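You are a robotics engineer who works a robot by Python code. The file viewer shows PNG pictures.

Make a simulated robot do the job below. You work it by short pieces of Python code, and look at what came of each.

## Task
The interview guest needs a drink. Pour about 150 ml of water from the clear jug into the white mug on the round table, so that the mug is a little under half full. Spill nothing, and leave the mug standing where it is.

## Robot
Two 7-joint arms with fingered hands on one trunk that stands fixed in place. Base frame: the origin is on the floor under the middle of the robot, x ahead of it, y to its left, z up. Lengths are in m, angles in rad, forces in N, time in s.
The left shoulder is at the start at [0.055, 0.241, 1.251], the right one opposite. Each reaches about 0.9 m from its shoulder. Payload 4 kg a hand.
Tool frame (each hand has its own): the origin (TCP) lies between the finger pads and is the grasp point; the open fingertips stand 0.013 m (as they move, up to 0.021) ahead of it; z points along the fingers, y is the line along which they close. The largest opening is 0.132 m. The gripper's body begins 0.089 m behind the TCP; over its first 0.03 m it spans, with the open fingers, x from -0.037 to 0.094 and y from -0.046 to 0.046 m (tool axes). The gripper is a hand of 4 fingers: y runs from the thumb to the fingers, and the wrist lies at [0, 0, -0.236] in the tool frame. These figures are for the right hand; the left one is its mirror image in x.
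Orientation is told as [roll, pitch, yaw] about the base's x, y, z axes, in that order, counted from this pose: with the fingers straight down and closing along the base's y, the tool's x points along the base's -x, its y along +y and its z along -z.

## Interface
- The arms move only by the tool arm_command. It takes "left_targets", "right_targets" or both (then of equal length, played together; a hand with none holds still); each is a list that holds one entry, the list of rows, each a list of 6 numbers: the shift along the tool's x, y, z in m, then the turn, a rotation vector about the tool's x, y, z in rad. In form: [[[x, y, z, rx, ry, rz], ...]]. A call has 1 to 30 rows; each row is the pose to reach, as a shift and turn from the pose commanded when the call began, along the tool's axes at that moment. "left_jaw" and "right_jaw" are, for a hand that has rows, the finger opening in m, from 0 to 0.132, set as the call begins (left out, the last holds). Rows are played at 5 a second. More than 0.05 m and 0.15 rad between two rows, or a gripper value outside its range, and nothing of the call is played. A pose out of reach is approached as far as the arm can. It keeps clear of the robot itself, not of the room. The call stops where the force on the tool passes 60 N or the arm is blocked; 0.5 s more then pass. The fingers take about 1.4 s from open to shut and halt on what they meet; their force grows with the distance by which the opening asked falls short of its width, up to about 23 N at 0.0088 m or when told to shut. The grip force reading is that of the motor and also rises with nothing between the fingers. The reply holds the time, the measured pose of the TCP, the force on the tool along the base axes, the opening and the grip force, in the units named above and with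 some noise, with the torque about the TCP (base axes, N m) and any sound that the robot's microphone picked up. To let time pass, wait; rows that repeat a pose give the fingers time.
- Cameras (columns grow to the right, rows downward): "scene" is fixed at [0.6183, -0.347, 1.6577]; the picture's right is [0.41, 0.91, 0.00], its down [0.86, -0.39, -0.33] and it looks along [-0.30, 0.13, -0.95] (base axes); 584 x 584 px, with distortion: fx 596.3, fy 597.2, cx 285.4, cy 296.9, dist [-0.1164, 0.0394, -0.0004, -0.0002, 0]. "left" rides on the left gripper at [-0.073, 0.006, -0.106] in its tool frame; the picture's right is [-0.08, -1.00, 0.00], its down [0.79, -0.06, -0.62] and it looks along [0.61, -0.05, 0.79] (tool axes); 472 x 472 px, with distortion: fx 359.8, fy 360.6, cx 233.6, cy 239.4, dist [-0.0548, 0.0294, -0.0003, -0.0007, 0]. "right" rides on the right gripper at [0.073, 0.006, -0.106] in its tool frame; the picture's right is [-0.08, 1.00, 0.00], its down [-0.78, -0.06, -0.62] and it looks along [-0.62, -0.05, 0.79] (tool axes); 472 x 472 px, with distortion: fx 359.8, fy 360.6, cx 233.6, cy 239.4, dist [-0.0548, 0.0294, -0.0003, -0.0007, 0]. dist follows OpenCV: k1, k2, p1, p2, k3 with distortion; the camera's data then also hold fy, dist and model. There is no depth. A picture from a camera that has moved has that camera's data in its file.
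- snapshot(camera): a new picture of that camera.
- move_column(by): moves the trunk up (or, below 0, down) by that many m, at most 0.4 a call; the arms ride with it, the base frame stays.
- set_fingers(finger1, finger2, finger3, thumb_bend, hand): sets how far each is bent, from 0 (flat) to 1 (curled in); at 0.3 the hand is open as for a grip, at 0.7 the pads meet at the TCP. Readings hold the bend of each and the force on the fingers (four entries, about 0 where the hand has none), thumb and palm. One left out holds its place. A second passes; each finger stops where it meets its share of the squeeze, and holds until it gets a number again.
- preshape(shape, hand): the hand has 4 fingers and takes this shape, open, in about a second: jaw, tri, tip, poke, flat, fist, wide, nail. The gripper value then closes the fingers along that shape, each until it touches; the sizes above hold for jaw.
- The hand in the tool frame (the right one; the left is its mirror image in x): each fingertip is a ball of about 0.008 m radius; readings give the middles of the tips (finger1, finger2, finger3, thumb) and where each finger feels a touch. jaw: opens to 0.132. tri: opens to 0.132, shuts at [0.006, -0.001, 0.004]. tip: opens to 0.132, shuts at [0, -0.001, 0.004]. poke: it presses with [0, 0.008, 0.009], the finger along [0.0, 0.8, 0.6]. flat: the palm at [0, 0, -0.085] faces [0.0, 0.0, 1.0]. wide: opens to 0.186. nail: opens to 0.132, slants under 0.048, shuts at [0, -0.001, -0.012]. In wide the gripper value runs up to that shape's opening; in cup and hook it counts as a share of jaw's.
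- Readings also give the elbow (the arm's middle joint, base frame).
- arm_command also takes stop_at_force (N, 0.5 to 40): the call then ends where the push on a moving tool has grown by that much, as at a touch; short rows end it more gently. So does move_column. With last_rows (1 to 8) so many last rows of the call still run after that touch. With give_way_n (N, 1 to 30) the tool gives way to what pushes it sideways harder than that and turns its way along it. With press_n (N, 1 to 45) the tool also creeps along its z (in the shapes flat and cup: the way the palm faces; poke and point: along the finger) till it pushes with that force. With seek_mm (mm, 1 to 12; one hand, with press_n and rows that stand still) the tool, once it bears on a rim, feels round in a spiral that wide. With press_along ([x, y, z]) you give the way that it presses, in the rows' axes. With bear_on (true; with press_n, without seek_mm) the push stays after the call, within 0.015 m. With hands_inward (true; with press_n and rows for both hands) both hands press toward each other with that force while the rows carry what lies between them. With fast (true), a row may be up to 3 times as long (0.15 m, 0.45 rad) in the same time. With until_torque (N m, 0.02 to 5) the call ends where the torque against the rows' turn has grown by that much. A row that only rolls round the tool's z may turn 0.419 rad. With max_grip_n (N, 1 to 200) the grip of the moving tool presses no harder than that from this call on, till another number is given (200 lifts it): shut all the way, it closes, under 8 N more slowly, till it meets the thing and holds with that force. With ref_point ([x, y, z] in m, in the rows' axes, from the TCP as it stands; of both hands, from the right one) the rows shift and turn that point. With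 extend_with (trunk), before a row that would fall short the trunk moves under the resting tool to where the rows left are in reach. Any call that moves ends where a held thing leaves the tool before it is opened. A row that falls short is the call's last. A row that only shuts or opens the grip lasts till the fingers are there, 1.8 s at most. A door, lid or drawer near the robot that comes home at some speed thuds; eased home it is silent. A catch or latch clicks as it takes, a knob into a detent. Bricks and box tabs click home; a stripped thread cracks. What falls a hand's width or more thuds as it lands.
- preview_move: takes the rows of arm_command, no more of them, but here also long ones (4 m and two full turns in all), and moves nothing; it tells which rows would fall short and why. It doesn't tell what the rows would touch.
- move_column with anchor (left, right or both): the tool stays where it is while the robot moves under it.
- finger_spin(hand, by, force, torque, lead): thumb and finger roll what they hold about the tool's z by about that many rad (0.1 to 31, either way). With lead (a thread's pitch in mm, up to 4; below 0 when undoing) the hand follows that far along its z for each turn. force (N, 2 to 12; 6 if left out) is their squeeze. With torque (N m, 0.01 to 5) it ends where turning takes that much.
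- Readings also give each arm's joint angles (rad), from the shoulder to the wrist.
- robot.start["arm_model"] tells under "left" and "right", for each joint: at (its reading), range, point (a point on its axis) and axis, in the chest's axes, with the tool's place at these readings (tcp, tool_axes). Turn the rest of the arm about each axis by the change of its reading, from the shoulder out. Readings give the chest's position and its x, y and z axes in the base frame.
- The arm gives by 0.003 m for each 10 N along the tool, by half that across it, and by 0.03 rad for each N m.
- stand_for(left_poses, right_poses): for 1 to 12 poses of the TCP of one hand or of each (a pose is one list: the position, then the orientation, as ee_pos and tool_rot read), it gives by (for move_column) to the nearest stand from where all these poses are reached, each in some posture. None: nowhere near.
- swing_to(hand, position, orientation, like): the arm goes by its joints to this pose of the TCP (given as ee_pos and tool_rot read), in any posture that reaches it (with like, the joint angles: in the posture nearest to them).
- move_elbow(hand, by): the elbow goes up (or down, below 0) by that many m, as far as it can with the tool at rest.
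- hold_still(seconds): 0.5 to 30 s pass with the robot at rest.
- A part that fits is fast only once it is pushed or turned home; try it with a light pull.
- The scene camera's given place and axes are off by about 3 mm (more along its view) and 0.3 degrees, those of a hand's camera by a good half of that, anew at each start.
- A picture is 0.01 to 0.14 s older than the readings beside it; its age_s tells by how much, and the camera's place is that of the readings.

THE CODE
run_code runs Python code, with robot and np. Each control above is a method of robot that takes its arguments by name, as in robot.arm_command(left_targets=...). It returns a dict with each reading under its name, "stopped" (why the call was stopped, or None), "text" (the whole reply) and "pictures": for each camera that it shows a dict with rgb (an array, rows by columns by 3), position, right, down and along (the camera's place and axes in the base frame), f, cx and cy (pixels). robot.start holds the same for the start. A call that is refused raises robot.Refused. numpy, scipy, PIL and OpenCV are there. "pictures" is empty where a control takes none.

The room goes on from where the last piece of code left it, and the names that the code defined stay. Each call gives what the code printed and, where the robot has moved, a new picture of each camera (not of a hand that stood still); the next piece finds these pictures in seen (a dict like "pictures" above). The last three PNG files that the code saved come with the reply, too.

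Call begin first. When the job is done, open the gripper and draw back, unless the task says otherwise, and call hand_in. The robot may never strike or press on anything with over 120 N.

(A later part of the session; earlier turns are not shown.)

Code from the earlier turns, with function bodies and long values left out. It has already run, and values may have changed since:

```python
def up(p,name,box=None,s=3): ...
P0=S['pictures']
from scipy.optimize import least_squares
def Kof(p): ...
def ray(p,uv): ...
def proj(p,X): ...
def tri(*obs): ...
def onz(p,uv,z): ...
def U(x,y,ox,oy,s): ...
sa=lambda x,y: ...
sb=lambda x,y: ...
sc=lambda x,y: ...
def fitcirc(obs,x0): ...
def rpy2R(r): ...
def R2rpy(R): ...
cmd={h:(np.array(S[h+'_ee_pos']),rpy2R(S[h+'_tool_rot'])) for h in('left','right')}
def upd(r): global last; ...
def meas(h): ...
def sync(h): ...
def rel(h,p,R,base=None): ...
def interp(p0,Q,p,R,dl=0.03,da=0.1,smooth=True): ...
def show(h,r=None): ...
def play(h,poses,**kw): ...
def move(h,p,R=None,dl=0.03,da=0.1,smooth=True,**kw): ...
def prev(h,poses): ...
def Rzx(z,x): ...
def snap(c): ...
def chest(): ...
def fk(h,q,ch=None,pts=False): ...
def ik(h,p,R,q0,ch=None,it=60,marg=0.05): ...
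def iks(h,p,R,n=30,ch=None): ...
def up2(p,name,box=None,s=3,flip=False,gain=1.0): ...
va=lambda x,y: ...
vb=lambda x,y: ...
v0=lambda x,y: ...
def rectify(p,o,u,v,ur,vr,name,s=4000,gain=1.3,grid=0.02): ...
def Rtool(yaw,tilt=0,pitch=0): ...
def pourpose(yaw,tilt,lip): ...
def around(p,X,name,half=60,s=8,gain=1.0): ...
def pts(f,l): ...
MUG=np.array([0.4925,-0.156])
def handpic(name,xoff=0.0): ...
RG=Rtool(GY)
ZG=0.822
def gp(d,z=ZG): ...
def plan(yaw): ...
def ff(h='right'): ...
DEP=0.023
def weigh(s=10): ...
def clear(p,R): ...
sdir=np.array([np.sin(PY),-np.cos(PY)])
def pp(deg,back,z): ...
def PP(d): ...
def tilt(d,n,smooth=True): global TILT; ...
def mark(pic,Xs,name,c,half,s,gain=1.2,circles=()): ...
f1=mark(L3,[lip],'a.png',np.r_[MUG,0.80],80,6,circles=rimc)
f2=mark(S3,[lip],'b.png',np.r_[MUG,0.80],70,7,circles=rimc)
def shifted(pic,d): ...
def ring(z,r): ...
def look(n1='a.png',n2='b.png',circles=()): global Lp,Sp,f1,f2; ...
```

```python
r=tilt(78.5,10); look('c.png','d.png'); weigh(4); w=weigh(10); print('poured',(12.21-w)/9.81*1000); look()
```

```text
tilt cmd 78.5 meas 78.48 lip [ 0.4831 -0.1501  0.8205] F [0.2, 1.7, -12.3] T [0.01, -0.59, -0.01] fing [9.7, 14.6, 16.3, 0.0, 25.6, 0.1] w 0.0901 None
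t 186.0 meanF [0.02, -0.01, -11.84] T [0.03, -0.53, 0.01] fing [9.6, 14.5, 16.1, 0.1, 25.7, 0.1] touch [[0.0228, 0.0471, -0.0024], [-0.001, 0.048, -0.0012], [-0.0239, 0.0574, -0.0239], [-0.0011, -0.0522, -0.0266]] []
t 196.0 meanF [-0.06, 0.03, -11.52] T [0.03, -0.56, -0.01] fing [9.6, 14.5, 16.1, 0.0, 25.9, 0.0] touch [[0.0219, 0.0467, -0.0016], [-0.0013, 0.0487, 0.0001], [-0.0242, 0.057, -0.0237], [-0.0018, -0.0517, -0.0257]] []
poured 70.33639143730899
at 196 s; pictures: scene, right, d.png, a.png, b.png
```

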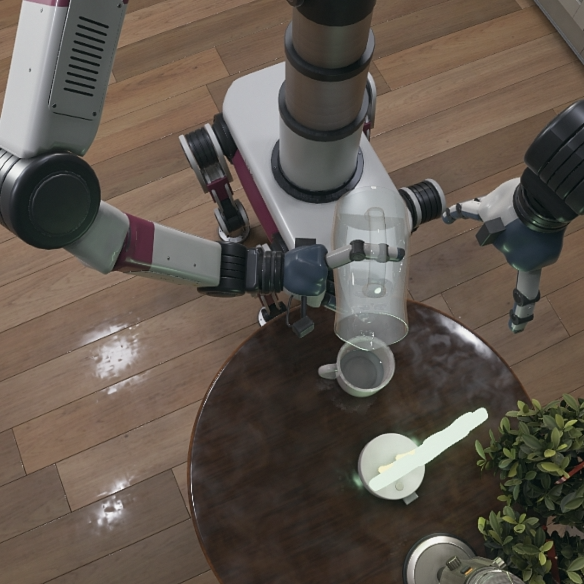

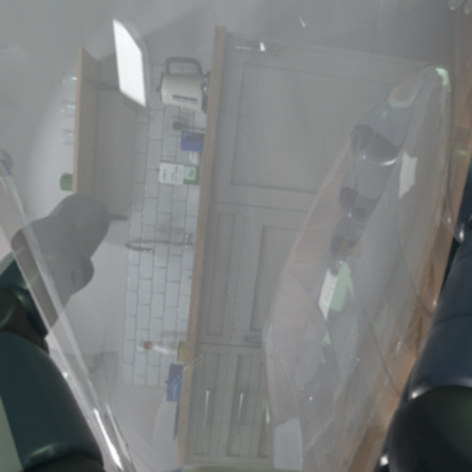

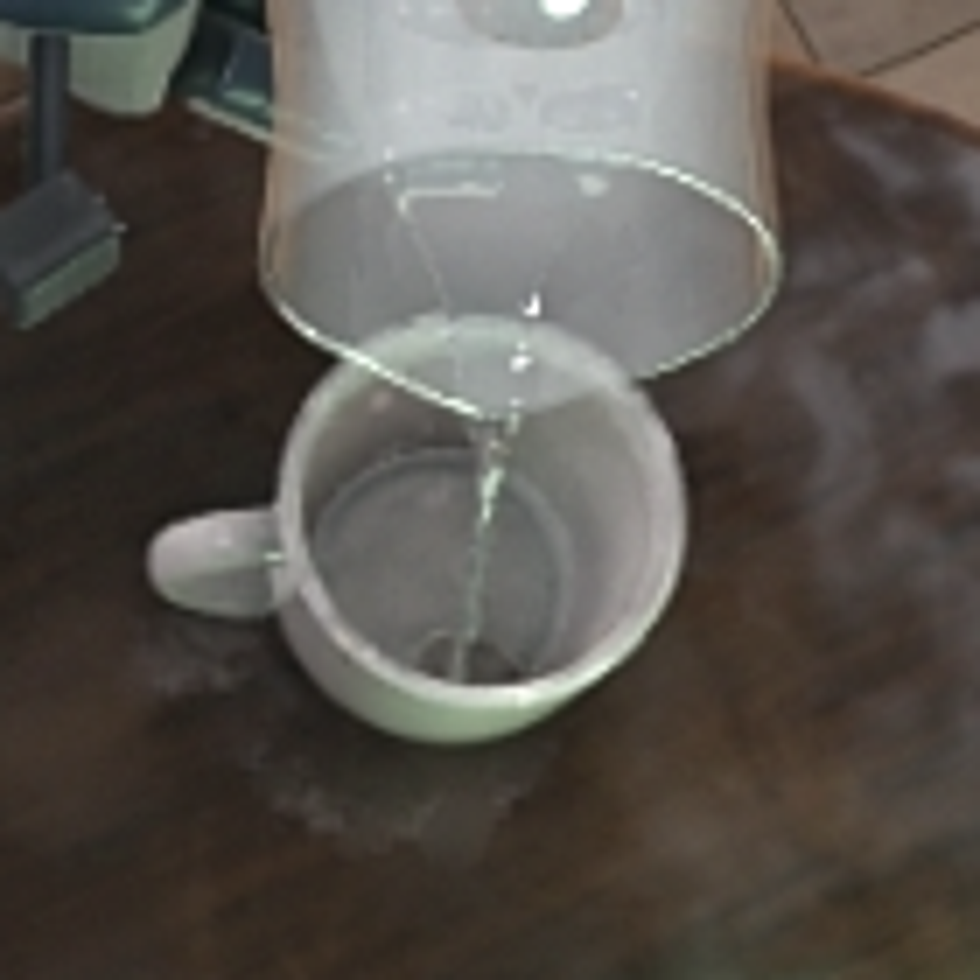

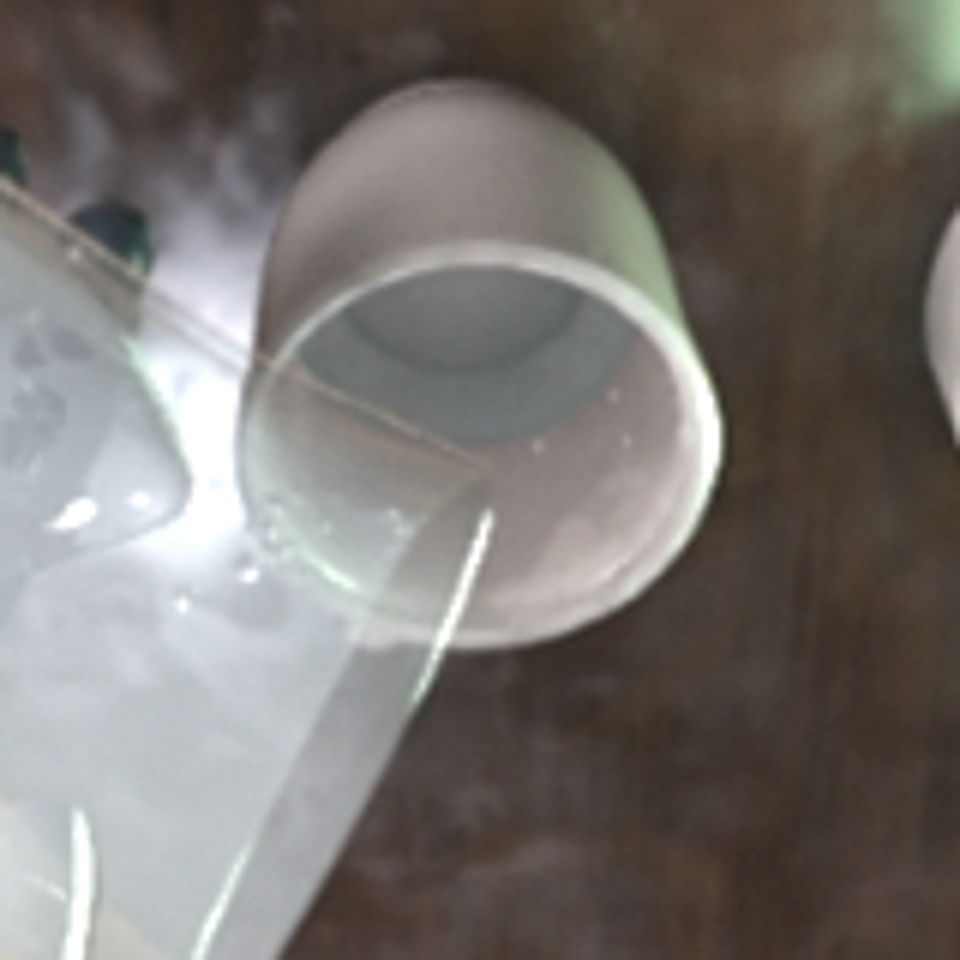

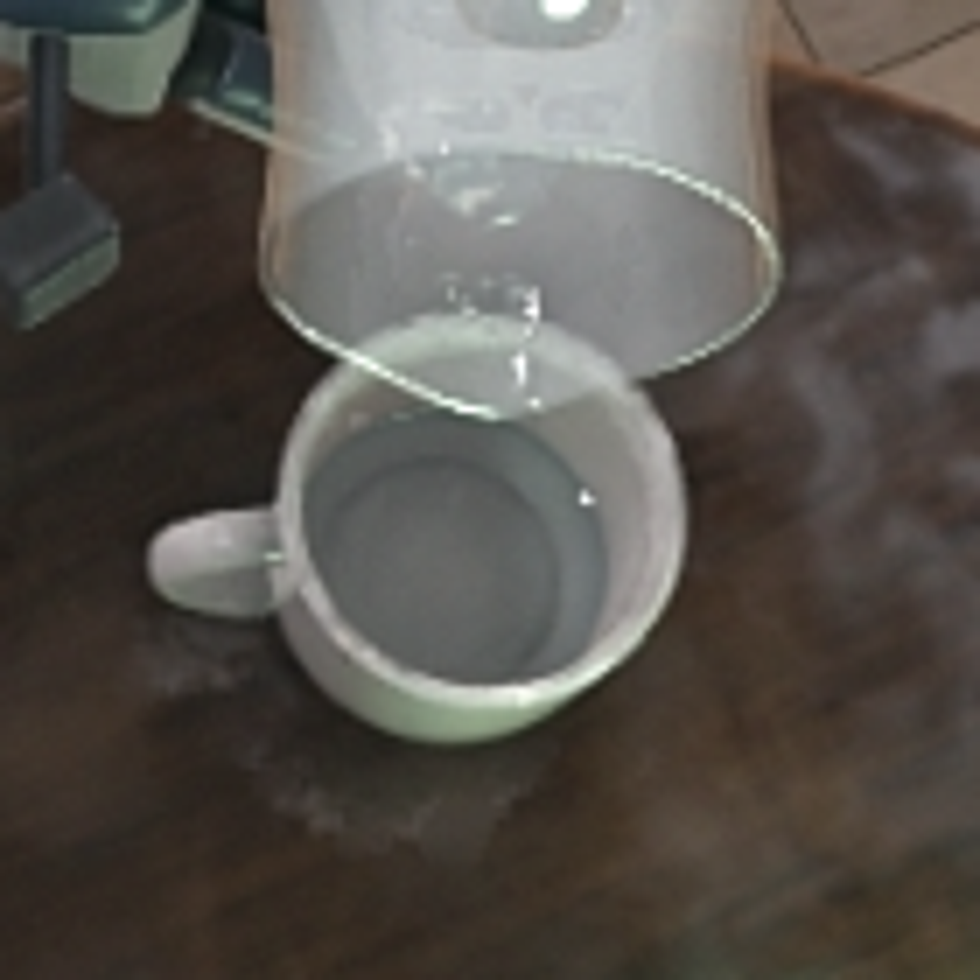

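```python
def level(obs):
    def res(v):
        return [np.hypot(*(onz(p,uv,v[0])[:2]-MUG))-v[1] for p,uvs in obs for uv in uvs]
    s=least_squares(res,[0.73,0.035]); return s.x,np.abs(s.fun).max()
print('floor',level([(Lp,pts(f1,[(460,357),(360,316),(570,298)])),(Sp,pts(f2,[(435,463),(553,590),(330,520),(520,500)]))]))
print('level',level([(Lp,pts(f1,[(470,444),(300,358),(640,330),(570,415)])),(Sp,pts(f2,[(450,412),(608,570),(320,468),(565,462)]))]))
r=tilt(80.8,10); weigh(6); w=weigh(15); print('poured',(12.21-w)/9.81*1000); look()
```

```text
floor (array([0.71  , 0.0289]), np.float64(0.00203742557117062))
level (array([0.7328, 0.037 ]), np.float64(0.001033230573976092))
tilt cmd 80.8 meas 80.72 lip [ 0.484  -0.1488  0.8178] F [0.1, -0.4, -12.0] T [0.02, -0.51, -0.03] fing [9.8, 14.4, 16.1, 0.0, 26.6, 0.0] w 0.0902 None
t 204.4 meanF [0.07, 0.09, -11.02] T [0.0, -0.54, 0.01] fing [9.8, 14.3, 15.9, 0.0, 26.7, 0.0] touch [[0.0222, 0.0475, -0.0026], [-0.0014, 0.0492, -0.0011], [-0.0241, 0.0575, -0.0235], [-0.0008, -0.0521, -0.0263]] []
t 219.4 meanF [-0.03, -0.01, -10.89] T [0.02, -0.53, 0.0] fing [9.9, 14.4, 15.9, 0.0, 26.7, 0.1] touch [[0.0223, 0.0474, -0.0018], [-0.0008, 0.0496, -0.0013], [-0.0245, 0.0567, -0.0246], [-0.0011, -0.0512, -0.0258]] []
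poured 134.55657492354743
at 219 s; pictures: scene, a.png, b.png
```

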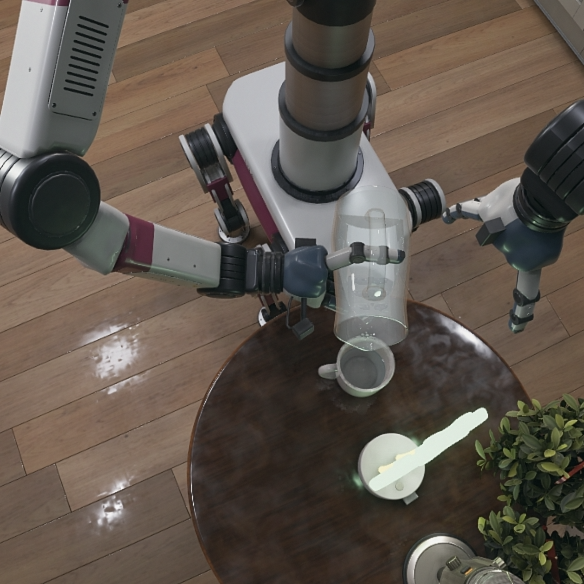

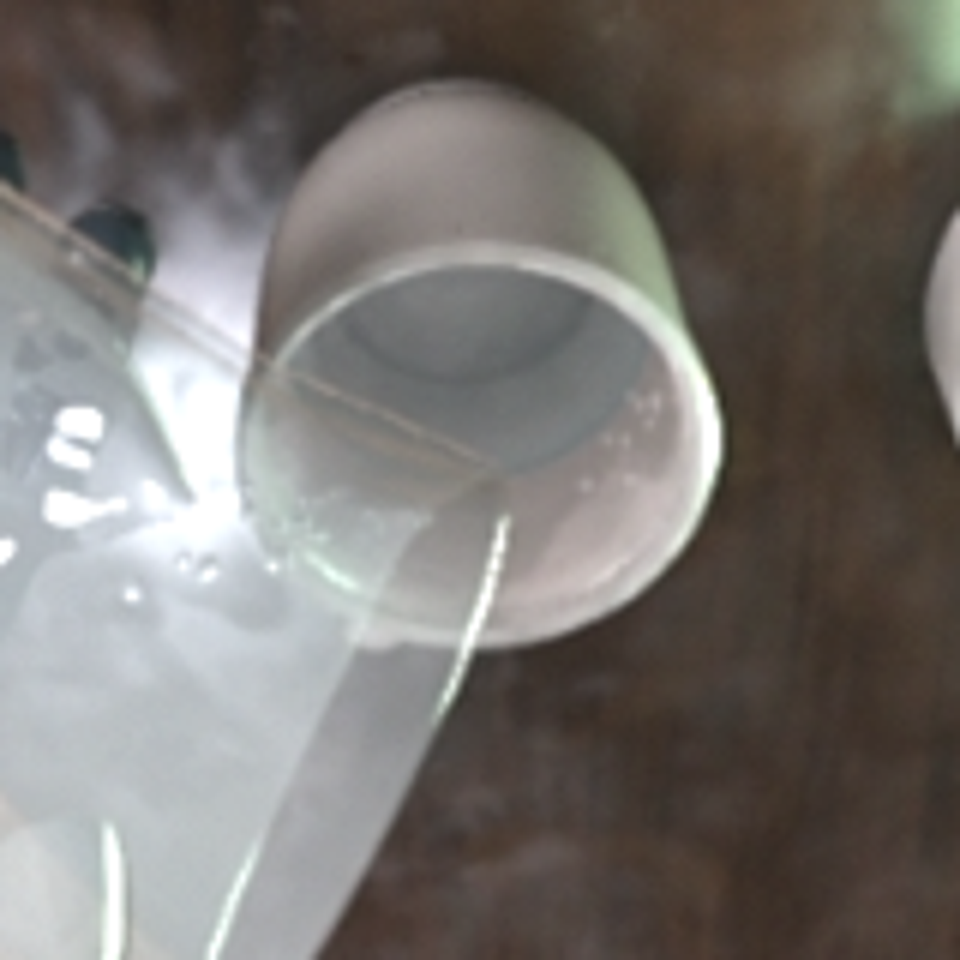

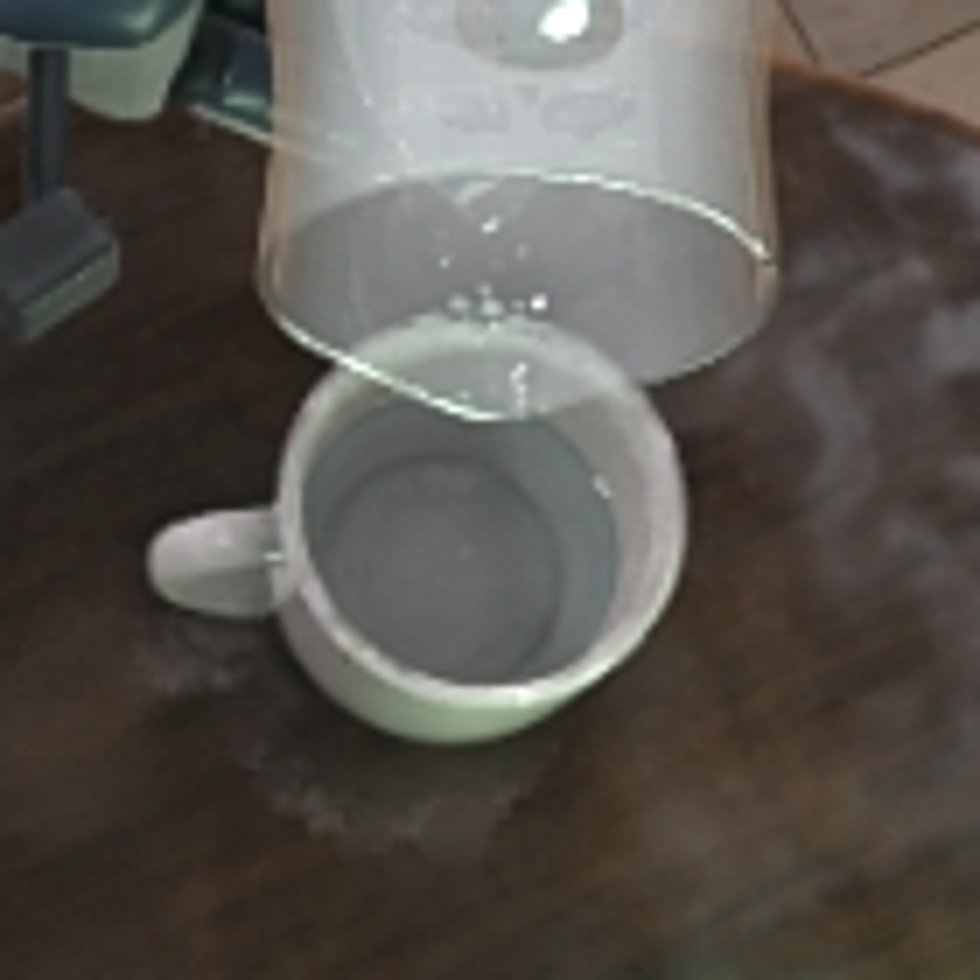

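```python
print('level',level([(Lp,pts(f1,[(480,477),(660,355),(595,440),(630,405)])),(Sp,pts(f2,[(430,397),(620,560),(312,462),(585,462)]))]))
w2=weigh(30); print('poured',(12.21-w2)/9.81*1000)
Lp=shifted(snap('left'),(2,-10/6))
f1=mark(Lp,[],'a.png',np.r_[MUG,0.79],45,11,gain=1.5,circles=[(MUG[0],MUG[1],z,0.0372,c) for z,c in[(0.74,(255,0,0)),(0.75,(0,255,0)),(0.791,(0,0,255))]])
```

```text
level (array([0.7442, 0.0381]), np.float64(0.0007709846020864525))
t 249.4 meanF [0.0, -0.02, -10.92] T [0.03, -0.48, -0.05] fing [9.8, 14.3, 16.1, 0.1, 26.5, 0.1] touch [[0.0214, 0.0471, -0.0021], [-0.0011, 0.0495, -0.0011], [-0.0241, 0.0566, -0.0243], [-0.0014, -0.052, -0.0259]] []
poured 131.4984709480123
at 249 s; pictures: scene, a.png
```

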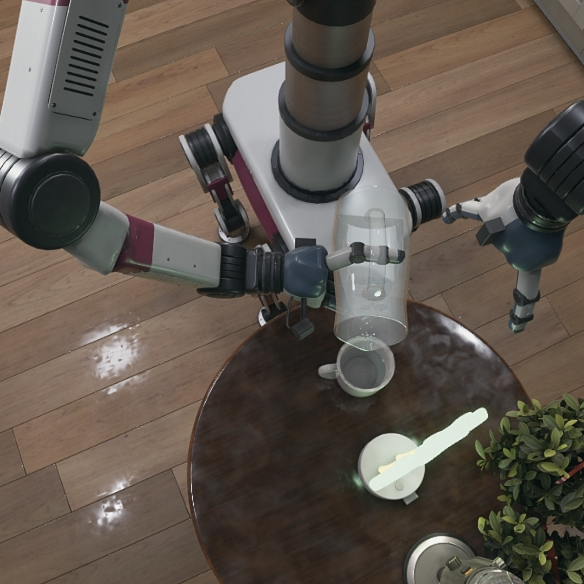

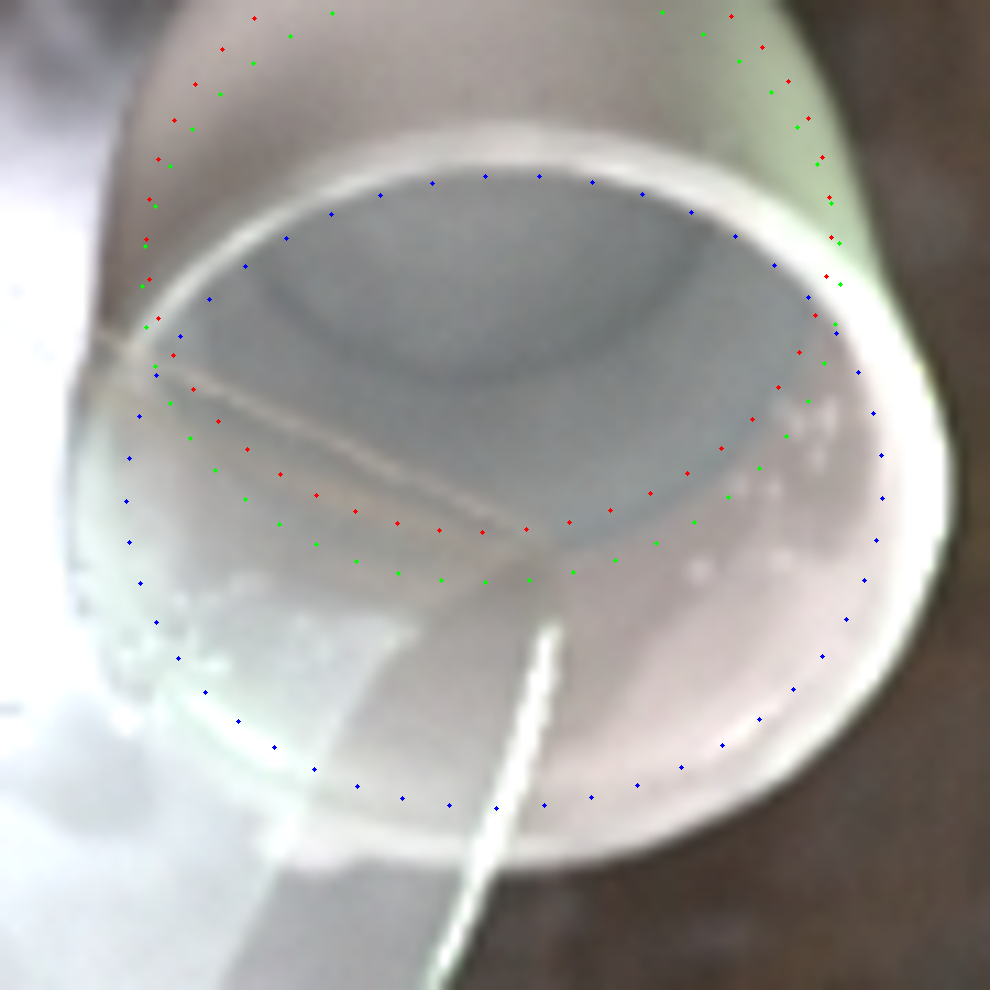

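```python
r=tilt(81.5,5); weigh(6); w=weigh(25); print('poured',(12.21-w)/9.81*1000)
print('tilt meas',np.degrees(np.arccos(meas('right')[1][2,0])))
Lp=shifted(snap('left'),(2,-10/6))
f1=mark(Lp,[],'a.png',np.r_[MUG,0.79],45,11,gain=1.5,circles=[(MUG[0],MUG[1],z,0.0372,c) for z,c in[(0.74,(255,0,0)),(0.75,(0,255,0)),(0.791,(0,0,255))]])
```

```text
tilt cmd 81.5 meas 81.29 lip [ 0.4825 -0.1518  0.8187] F [-0.6, 0.1, -10.4] T [0.0, -0.52, -0.01] fing [9.7, 14.1, 16.0, 0.0, 26.5, 0.1] w 0.0901 None
t 256.7 meanF [-0.03, 0.12, -10.8] T [0.02, -0.5, -0.01] fing [9.9, 14.2, 16.0, 0.0, 26.7, 0.0] touch [[0.0222, 0.0466, -0.0018], [-0.0006, 0.049, -0.0014], [-0.0236, 0.0569, -0.024], [-0.001, -0.0519, -0.026]] []
t 281.8 meanF [-0.04, -0.05, -10.78] T [-0.01, -0.52, 0.0] fing [9.9, 14.6, 15.7, 0.0, 26.7, 0.0] touch [[0.0224, 0.0467, -0.002], [-0.0016, 0.0534, -0.0224], [-0.024, 0.0566, -0.0244], [-0.0013, -0.0517, -0.0257]] []
poured 145.76962283384316
tilt meas 81.2910415140115
at 282 s; pictures: scene, a.png
```

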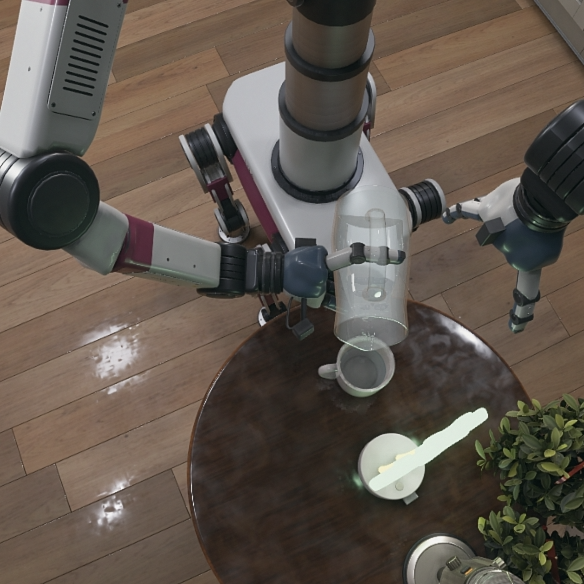

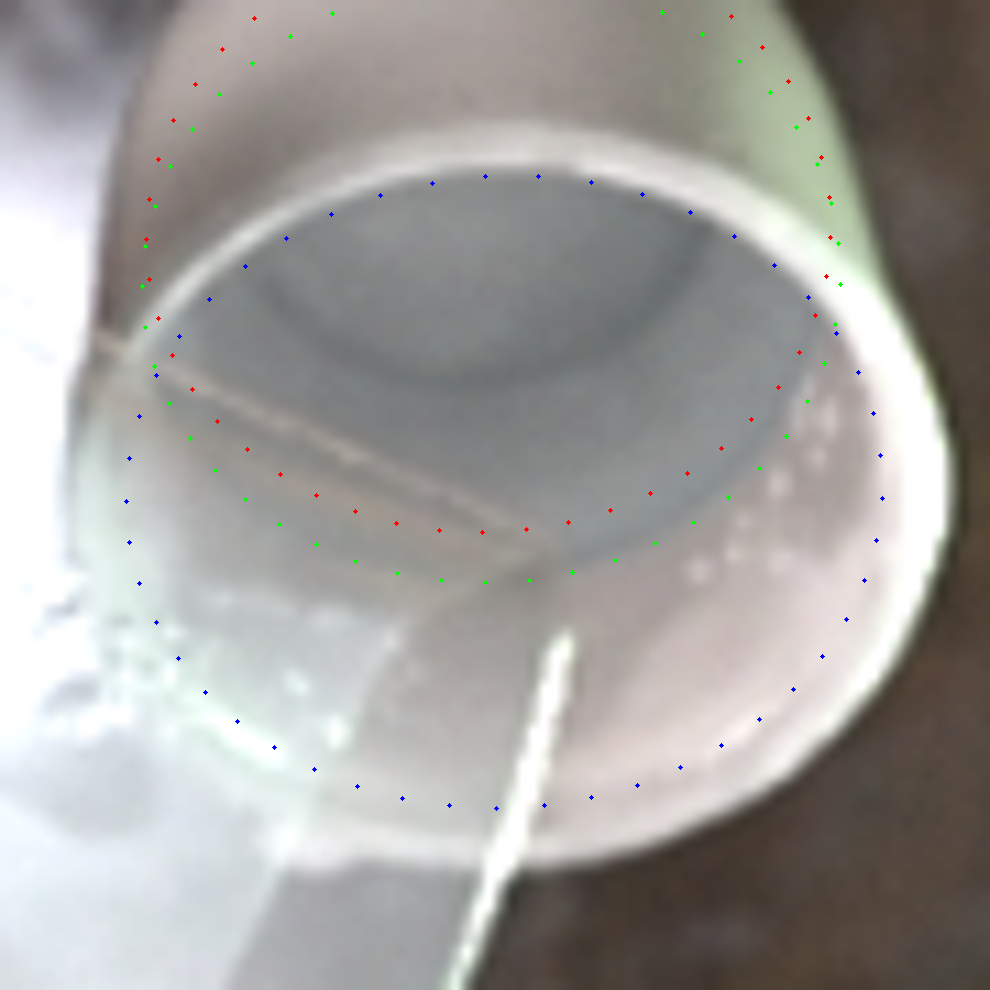

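```python
r=tilt(62,16); upd(robot.hold_still(seconds=2))
move('left',[0.45,0.09,1.09],rpy2R([0,0,1.57]))
r=tilt(0,30); show('right'); w=weigh(15); print('poured',(12.18-w)/9.81*1000)
```

```text
tilt cmd 62 meas 62.04 lip [ 0.4832 -0.1516  0.8453] F [0.2, 0.3, -11.0] T [0.03, -0.5, -0.04] fing [9.7, 14.3, 15.4, 0.1, 26.9, 0.0] w 0.0902 None
t 289.0 left pos [0.4512 0.0888 1.0904] rot [-0.004  0.005  1.569] F [-1.1, -0.7, -0.1] T [-0.01, -0.03, -0.01] w 0.1317 gf 0.1 q [2.114, 0.389, 0.927, 1.93, 1.95, 1.04, 1.269] elbow [0.3396, 0.3533, 1.4793] stop None
tilt cmd 0 meas 0.33 lip [ 0.4697 -0.1438  1.0448] F [-0.1, -0.4, -10.8] T [0.19, -0.21, 0.01] fing [8.7, 12.0, 12.2, 0.0, 30.5, 0.0] w 0.0899 None
t 295.5 right pos [ 0.4231 -0.0943  0.9561] rot [-1.379  1.565  2.861] F [-0.1, -0.4, -10.8] T [0.19, -0.21, 0.01] w 0.0899 gf 23.4 q [0.942, 0.958, 1.152, 1.803, -2.128, 0.744, 1.433] elbow [0.2222, -0.5061, 1.183] stop None
t 310.5 meanF [-0.02, 0.02, -10.8] T [0.19, -0.21, 0.0] fing [8.6, 12.1, 12.2, 0.0, 30.6, 0.1] touch [[0.0229, 0.0463, -0.0021], [-0.0007, 0.0498, -0.0011], [-0.0243, 0.056, -0.023], [-0.0012, -0.0513, -0.0264]] []
poured 140.67278287461764
at 310 s; pictures: scene, right, left
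```

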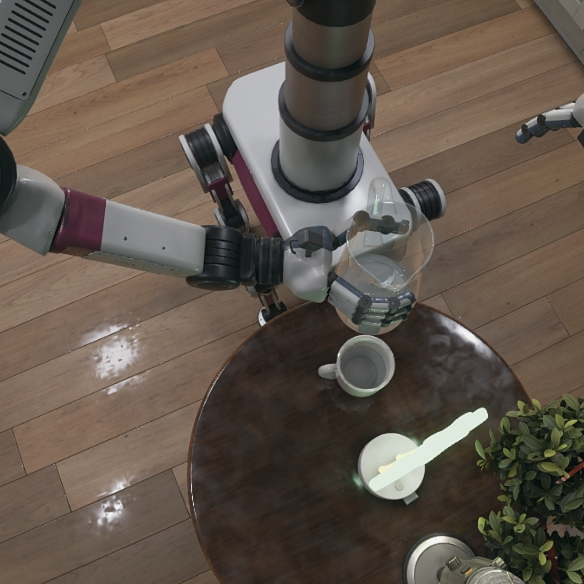

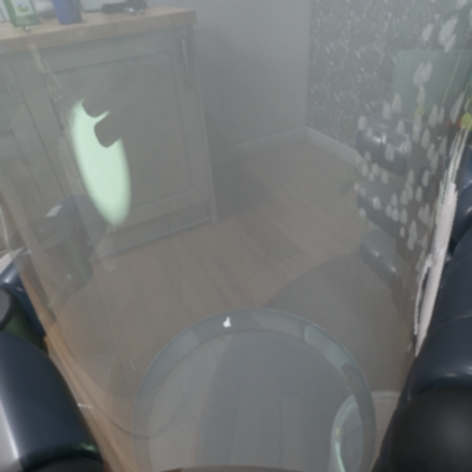

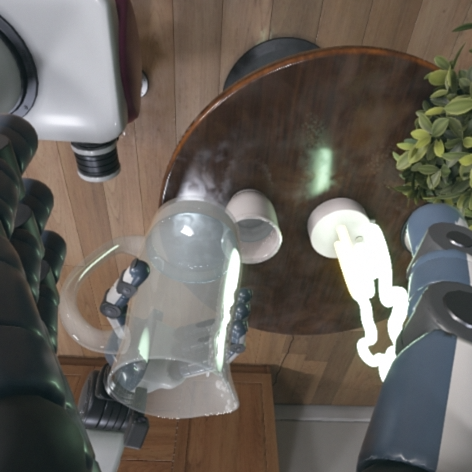

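```python
SH=np.array([0.004,0.007,0])
move('right',gp(DEP,0.955)+SH,RG,dl=0.018,da=0.06)
move('right',gp(DEP,ZG+0.015)+SH,RG,dl=0.015)
r=move('right',gp(DEP,ZG-0.004)+SH,RG,dl=0.002,smooth=False,stop_at_force=6); weigh(1.5)
```

```text
t 316.5 right pos [ 0.5351 -0.3889  0.9555] rot [-1.221  1.57   1.893] F [-0.1, -0.2, -10.8] T [-0.11, -0.24, 0.0] w 0.0893 gf 22.7 q [0.693, 1.145, 1.443, 1.77, -1.148, 1.157, 0.869] elbow [0.1549, -0.5432, 1.1902] stop None
t 319.4 right pos [ 0.5339 -0.3873  0.8358] rot [-1.814  1.57   1.3  ] F [0.6, -0.5, -10.7] T [-0.1, -0.21, 0.02] w 0.0893 gf 23.2 q [0.559, 0.866, 1.424, 1.293, -1.269, 1.218, 1.11] elbow [0.1745, -0.4806, 1.1146] stop None
STOPPED stopped in row 8 (right hand): the force on the tool changed by as much as was asked; the commanded pose now lies on the row's line, as far along as the tool got
t 321.5 right pos [ 0.5346 -0.3882  0.8262] rot [-0.452  1.566  2.665] F [0.7, -0.7, -8.6] T [-0.16, -0.11, 0.0] w 0.089 gf 22.9 q [0.555, 0.841, 1.414, 1.251, -1.269, 1.218, 1.133] elbow [0.1783, -0.476, 1.1081] stop stopped in row 8 (right hand): the force on the tool changed by as much as was asked; the commanded pose now lies on the row's line, as far along as the tool got
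t 323.0 meanF [-0.12, -0.1, -8.8] T [-0.08, -0.12, -0.01] fing [9.4, 11.8, 12.1, 0.1, 30.7, 0.1] touch [[0.0218, 0.046, -0.0032], [-0.0009, 0.0481, -0.001], [-0.0236, 0.0563, -0.0226], [-0.0012, -0.052, -0.0265]] []
at 323 s; pictures: scene, right
```

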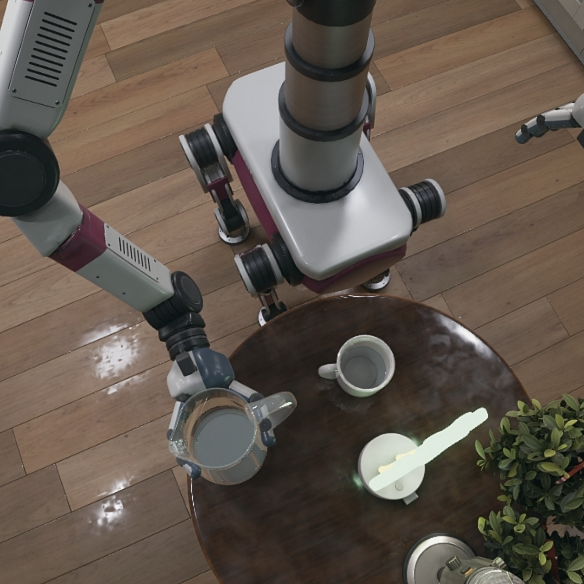

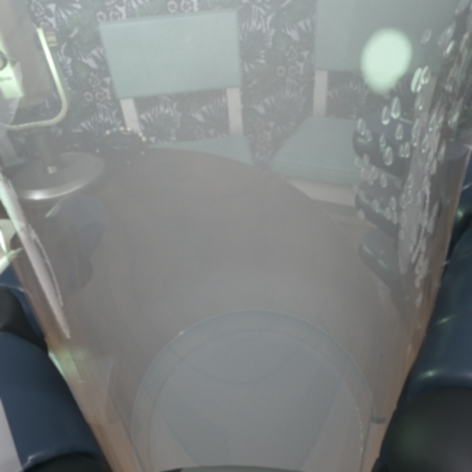

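```python
for i in range(6):
    p,R=cmd['right']; r=play('right',[(p-[0,0,0.001],R)]*5)
    print(r['right_ee_pos'],r.get('right_mean force'),r['right_torque'])
    if r['right_mean force'][2]>-2.0: break
```

```text
[0.5347, -0.3887, 0.826] [0.42, 1.08, -6.53] [-0.05, -0.05, -0.06]
[0.5361, -0.3884, 0.8268] [1.57, 0.18, -2.65] [0.0, 0.09, -0.03]
[0.5366, -0.3883, 0.8263] [2.34, -0.69, 0.52] [0.07, 0.22, 0.0]
at 326 s; pictures: scene, right
```

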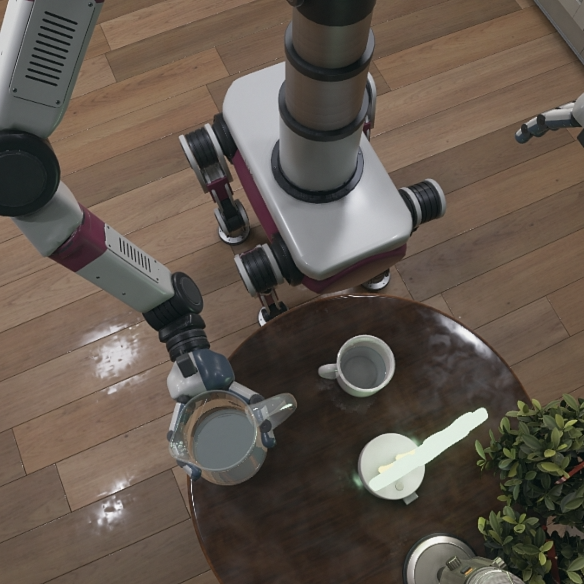

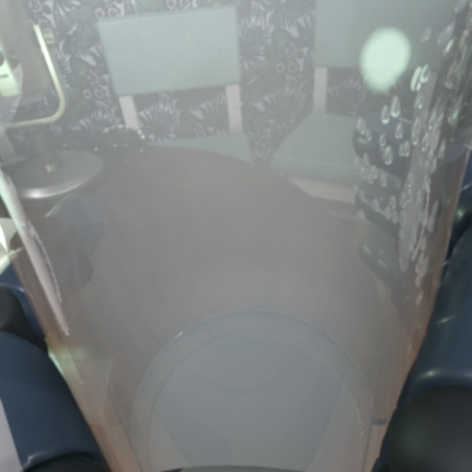

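```python
r=play('right',[cmd['right']]*5,right_jaw=0.105); ff()
r=play('right',[cmd['right']]*5,right_jaw=0.119); ff(); show('right'); print(r['right_mean force'],r.get('right_touch'))
up2(snap('scene'),'a.png',(110,300,330,500),5)
```

```text
fingers [0.0, 0.0, 0.8, 0.1, 0.0, 0.1] tips [[0.0227, 0.0616, 0.0053], [0.0, 0.0598, 0.006], [-0.0231, 0.0596, 0.005], [-0.0001, -0.0625, 0.0034]] bend [0.38, 0.38, 0.39, 0.38]
fingers [0.0, 0.1, 0.9, 0.0, 0.0, 0.1] tips [[0.0225, 0.0679, 0.0053], [0.0002, 0.0678, 0.0056], [-0.0233, 0.0674, 0.006], [0.0007, -0.0699, 0.0041]] bend [0.34, 0.34, 0.34, 0.34]
t 331.7 right pos [ 0.5362 -0.3886  0.8267] rot [ 0.582  1.565 -2.585] F [-1.2, -1.0, 1.4] T [-0.05, 0.06, -0.01] w 0.1198 gf 0.0 q [0.56, 0.838, 1.407, 1.241, -1.267, 1.216, 1.134] elbow [0.1809, -0.4765, 1.1055] stop None
[-0.25, -0.58, 0.39] [None, None, [-0.0236, 0.0424, -0.0579], None]
at 332 s; pictures: scene, right, a.png
```

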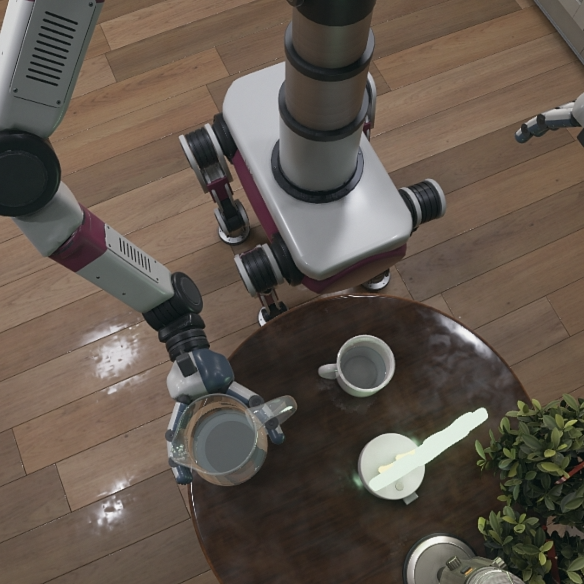

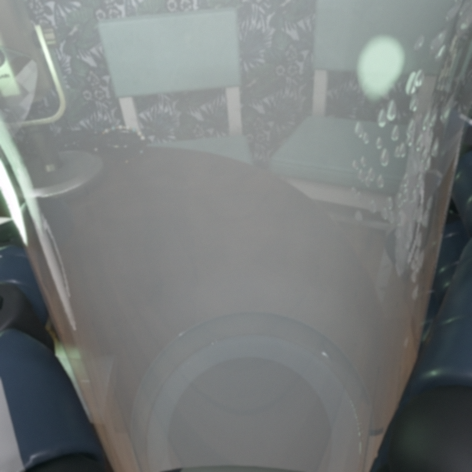

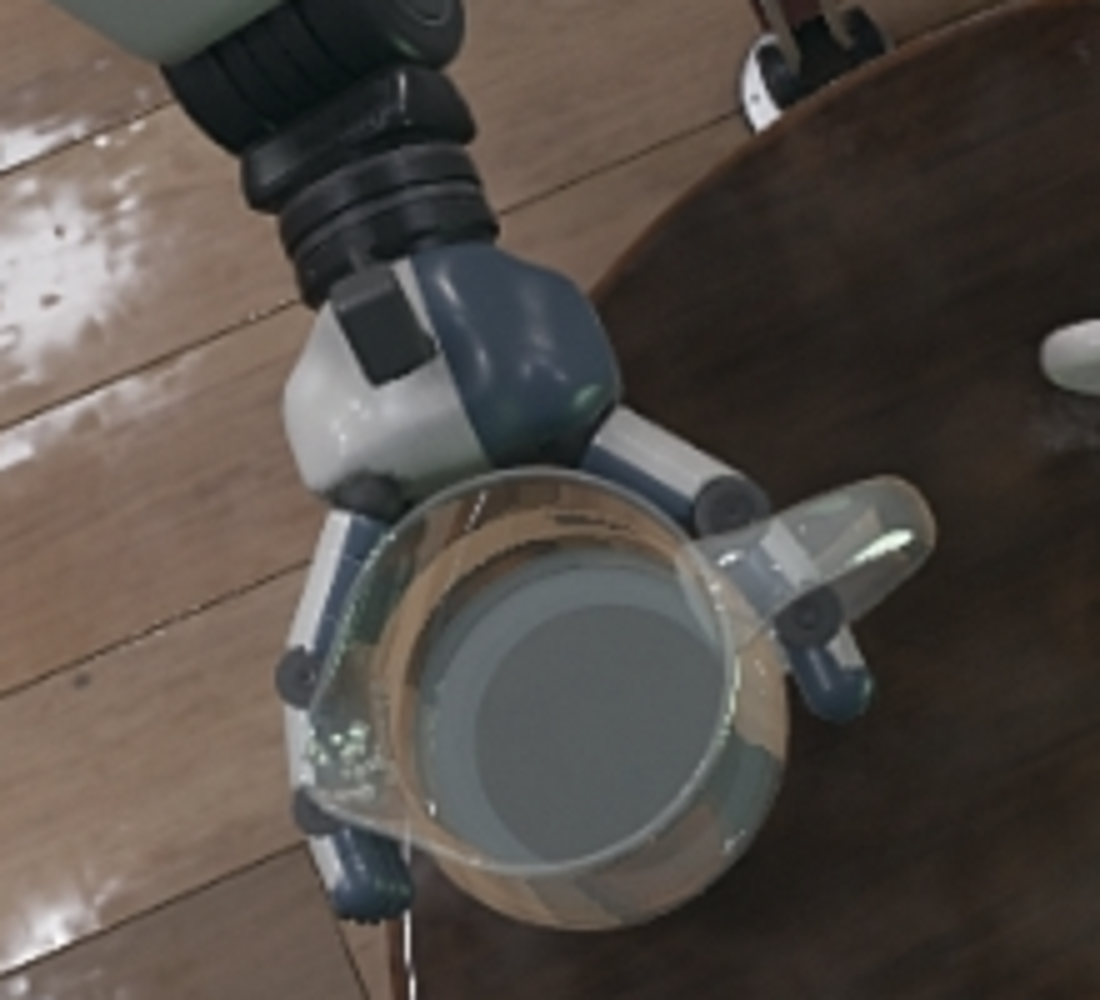

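```python
p,R=cmd['right']
r=move('right',p-RG[:,2]*0.015+[0,-0.001,0],RG,dl=0.003,stop_at_force=2.5); ff()
if not r['stopped']:
    r=move('right',p-RG[:,2]*0.06+[0,-0.001,0],RG,dl=0.005,stop_at_force=2.5,right_jaw=0.124); ff()
if not r['stopped']:
    r=move('right',p-RG[:,2]*0.14,RG,dl=0.015); ff()
```

```text
t 333.6 right pos [ 0.5208 -0.3887  0.8235] rot [ 2.045  1.564 -1.133] F [-0.5, 0.4, -0.3] T [0.05, -0.01, -0.01] w 0.1193 gf 0.0 q [0.538, 0.843, 1.398, 1.26, -1.265, 1.262, 1.122] elbow [0.1724, -0.4774, 1.1073] stop None
fingers [0.1, 0.0, 0.0, 0.0, 0.0, 0.0] tips [[0.0225, 0.0679, 0.0053], [0.0002, 0.0678, 0.0056], [-0.0229, 0.0682, 0.0053], [0.0007, -0.0699, 0.0041]] bend [0.34, 0.34, 0.34, 0.34]
t 336.8 right pos [ 0.4741 -0.387   0.8238] rot [ 2.016  1.564 -1.159] F [0.2, 0.7, -0.1] T [0.02, 0.0, -0.02] w 0.1225 gf 0.0 q [0.489, 0.892, 1.361, 1.356, -1.278, 1.354, 1.094] elbow [0.1583, -0.4873, 1.1112] stop None
fingers [0.0, 0.0, 0.1, 0.1, 0.1, 0.0] tips [[0.0233, 0.0695, 0.0053], [0.0005, 0.0701, 0.0051], [-0.0223, 0.0699, 0.0047], [0.0, -0.0721, 0.0028]] bend [0.33, 0.32, 0.32, 0.33]
t 338.9 right pos [ 0.3933 -0.3842  0.8236] rot [ 1.96   1.563 -1.217] F [-0.4, -0.7, 0.3] T [-0.03, 0.04, -0.02] w 0.1225 gf 0.0 q [0.375, 0.946, 1.326, 1.471, -1.332, 1.506, 1.056] elbow [0.1255, -0.5008, 1.1103] stop None
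fingers [0.1, 0.0, 0.1, 0.1, 0.1, 0.0] tips [[0.0233, 0.0695, 0.0053], [0.0005, 0.0701, 0.0051], [-0.0223, 0.0699, 0.0047], [0.0, -0.0721, 0.0028]] bend [0.33, 0.32, 0.32, 0.33]
at 339 s; pictures: scene, right
```

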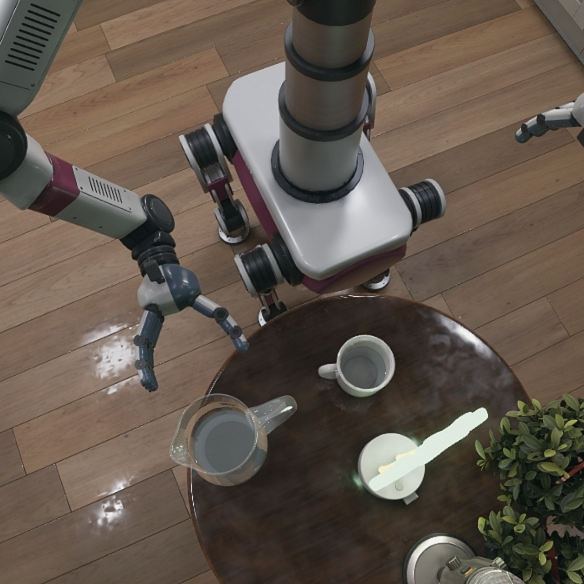

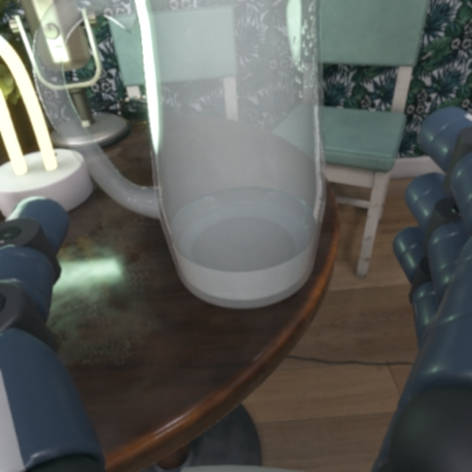

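```python
move('right',[0.34,-0.50,0.92],RG,right_jaw=0.132)
move('left',[0.47,-0.05,0.96],rpy2R([0,0,1.57])); F1=snap('left')
f1=mark(shifted(F1,(1.5,-1)),[],'a.png',np.r_[MUG,0.76],120,4,gain=1.3,circles=[(MUG[0],MUG[1],0.752,0.0372,(0,255,0))])
move('left',[0.42,0.12,1.10],rpy2R([0,0,1.57]))
F2=snap('scene'); up2(F2,'b.png',(140,280,584,584),3,gain=1.3); up2(P0['scene'],'c.png',(140,280,584,584),3,gain=1.3)
```

```text
t 341.0 right pos [ 0.3381 -0.4983  0.9202] rot [ 1.893  1.563 -1.282] F [0.5, 0.3, -0.2] T [0.0, 0.01, 0.01] w 0.1307 gf 0.0 q [0.393, 1.358, 1.262, 1.719, -1.447, 1.522, 1.211] elbow [0.0786, -0.5709, 1.2254] stop None
t 343.5 left pos [ 0.4676 -0.0506  0.9616] rot [-0.002  0.003  1.569] F [-0.2, 0.5, -0.6] T [0.02, 0.02, -0.02] w 0.1318 gf 0.1 q [1.782, -0.051, 0.915, 1.497, 1.887, 0.941, 1.368] elbow [0.3884, 0.2002, 1.3767] stop None
t 346.2 left pos [0.4185 0.1179 1.1015] rot [-0.002  0.005  1.569] F [0.1, -0.2, -0.4] T [0.01, -0.02, 0.02] w 0.1318 gf 0.1 q [2.19, 0.485, 0.892, 2.077, 1.93, 1.03, 1.3] elbow [0.3192, 0.3789, 1.4901] stop None
at 346 s; pictures: scene, right, left, a.png, b.png, c.png
```

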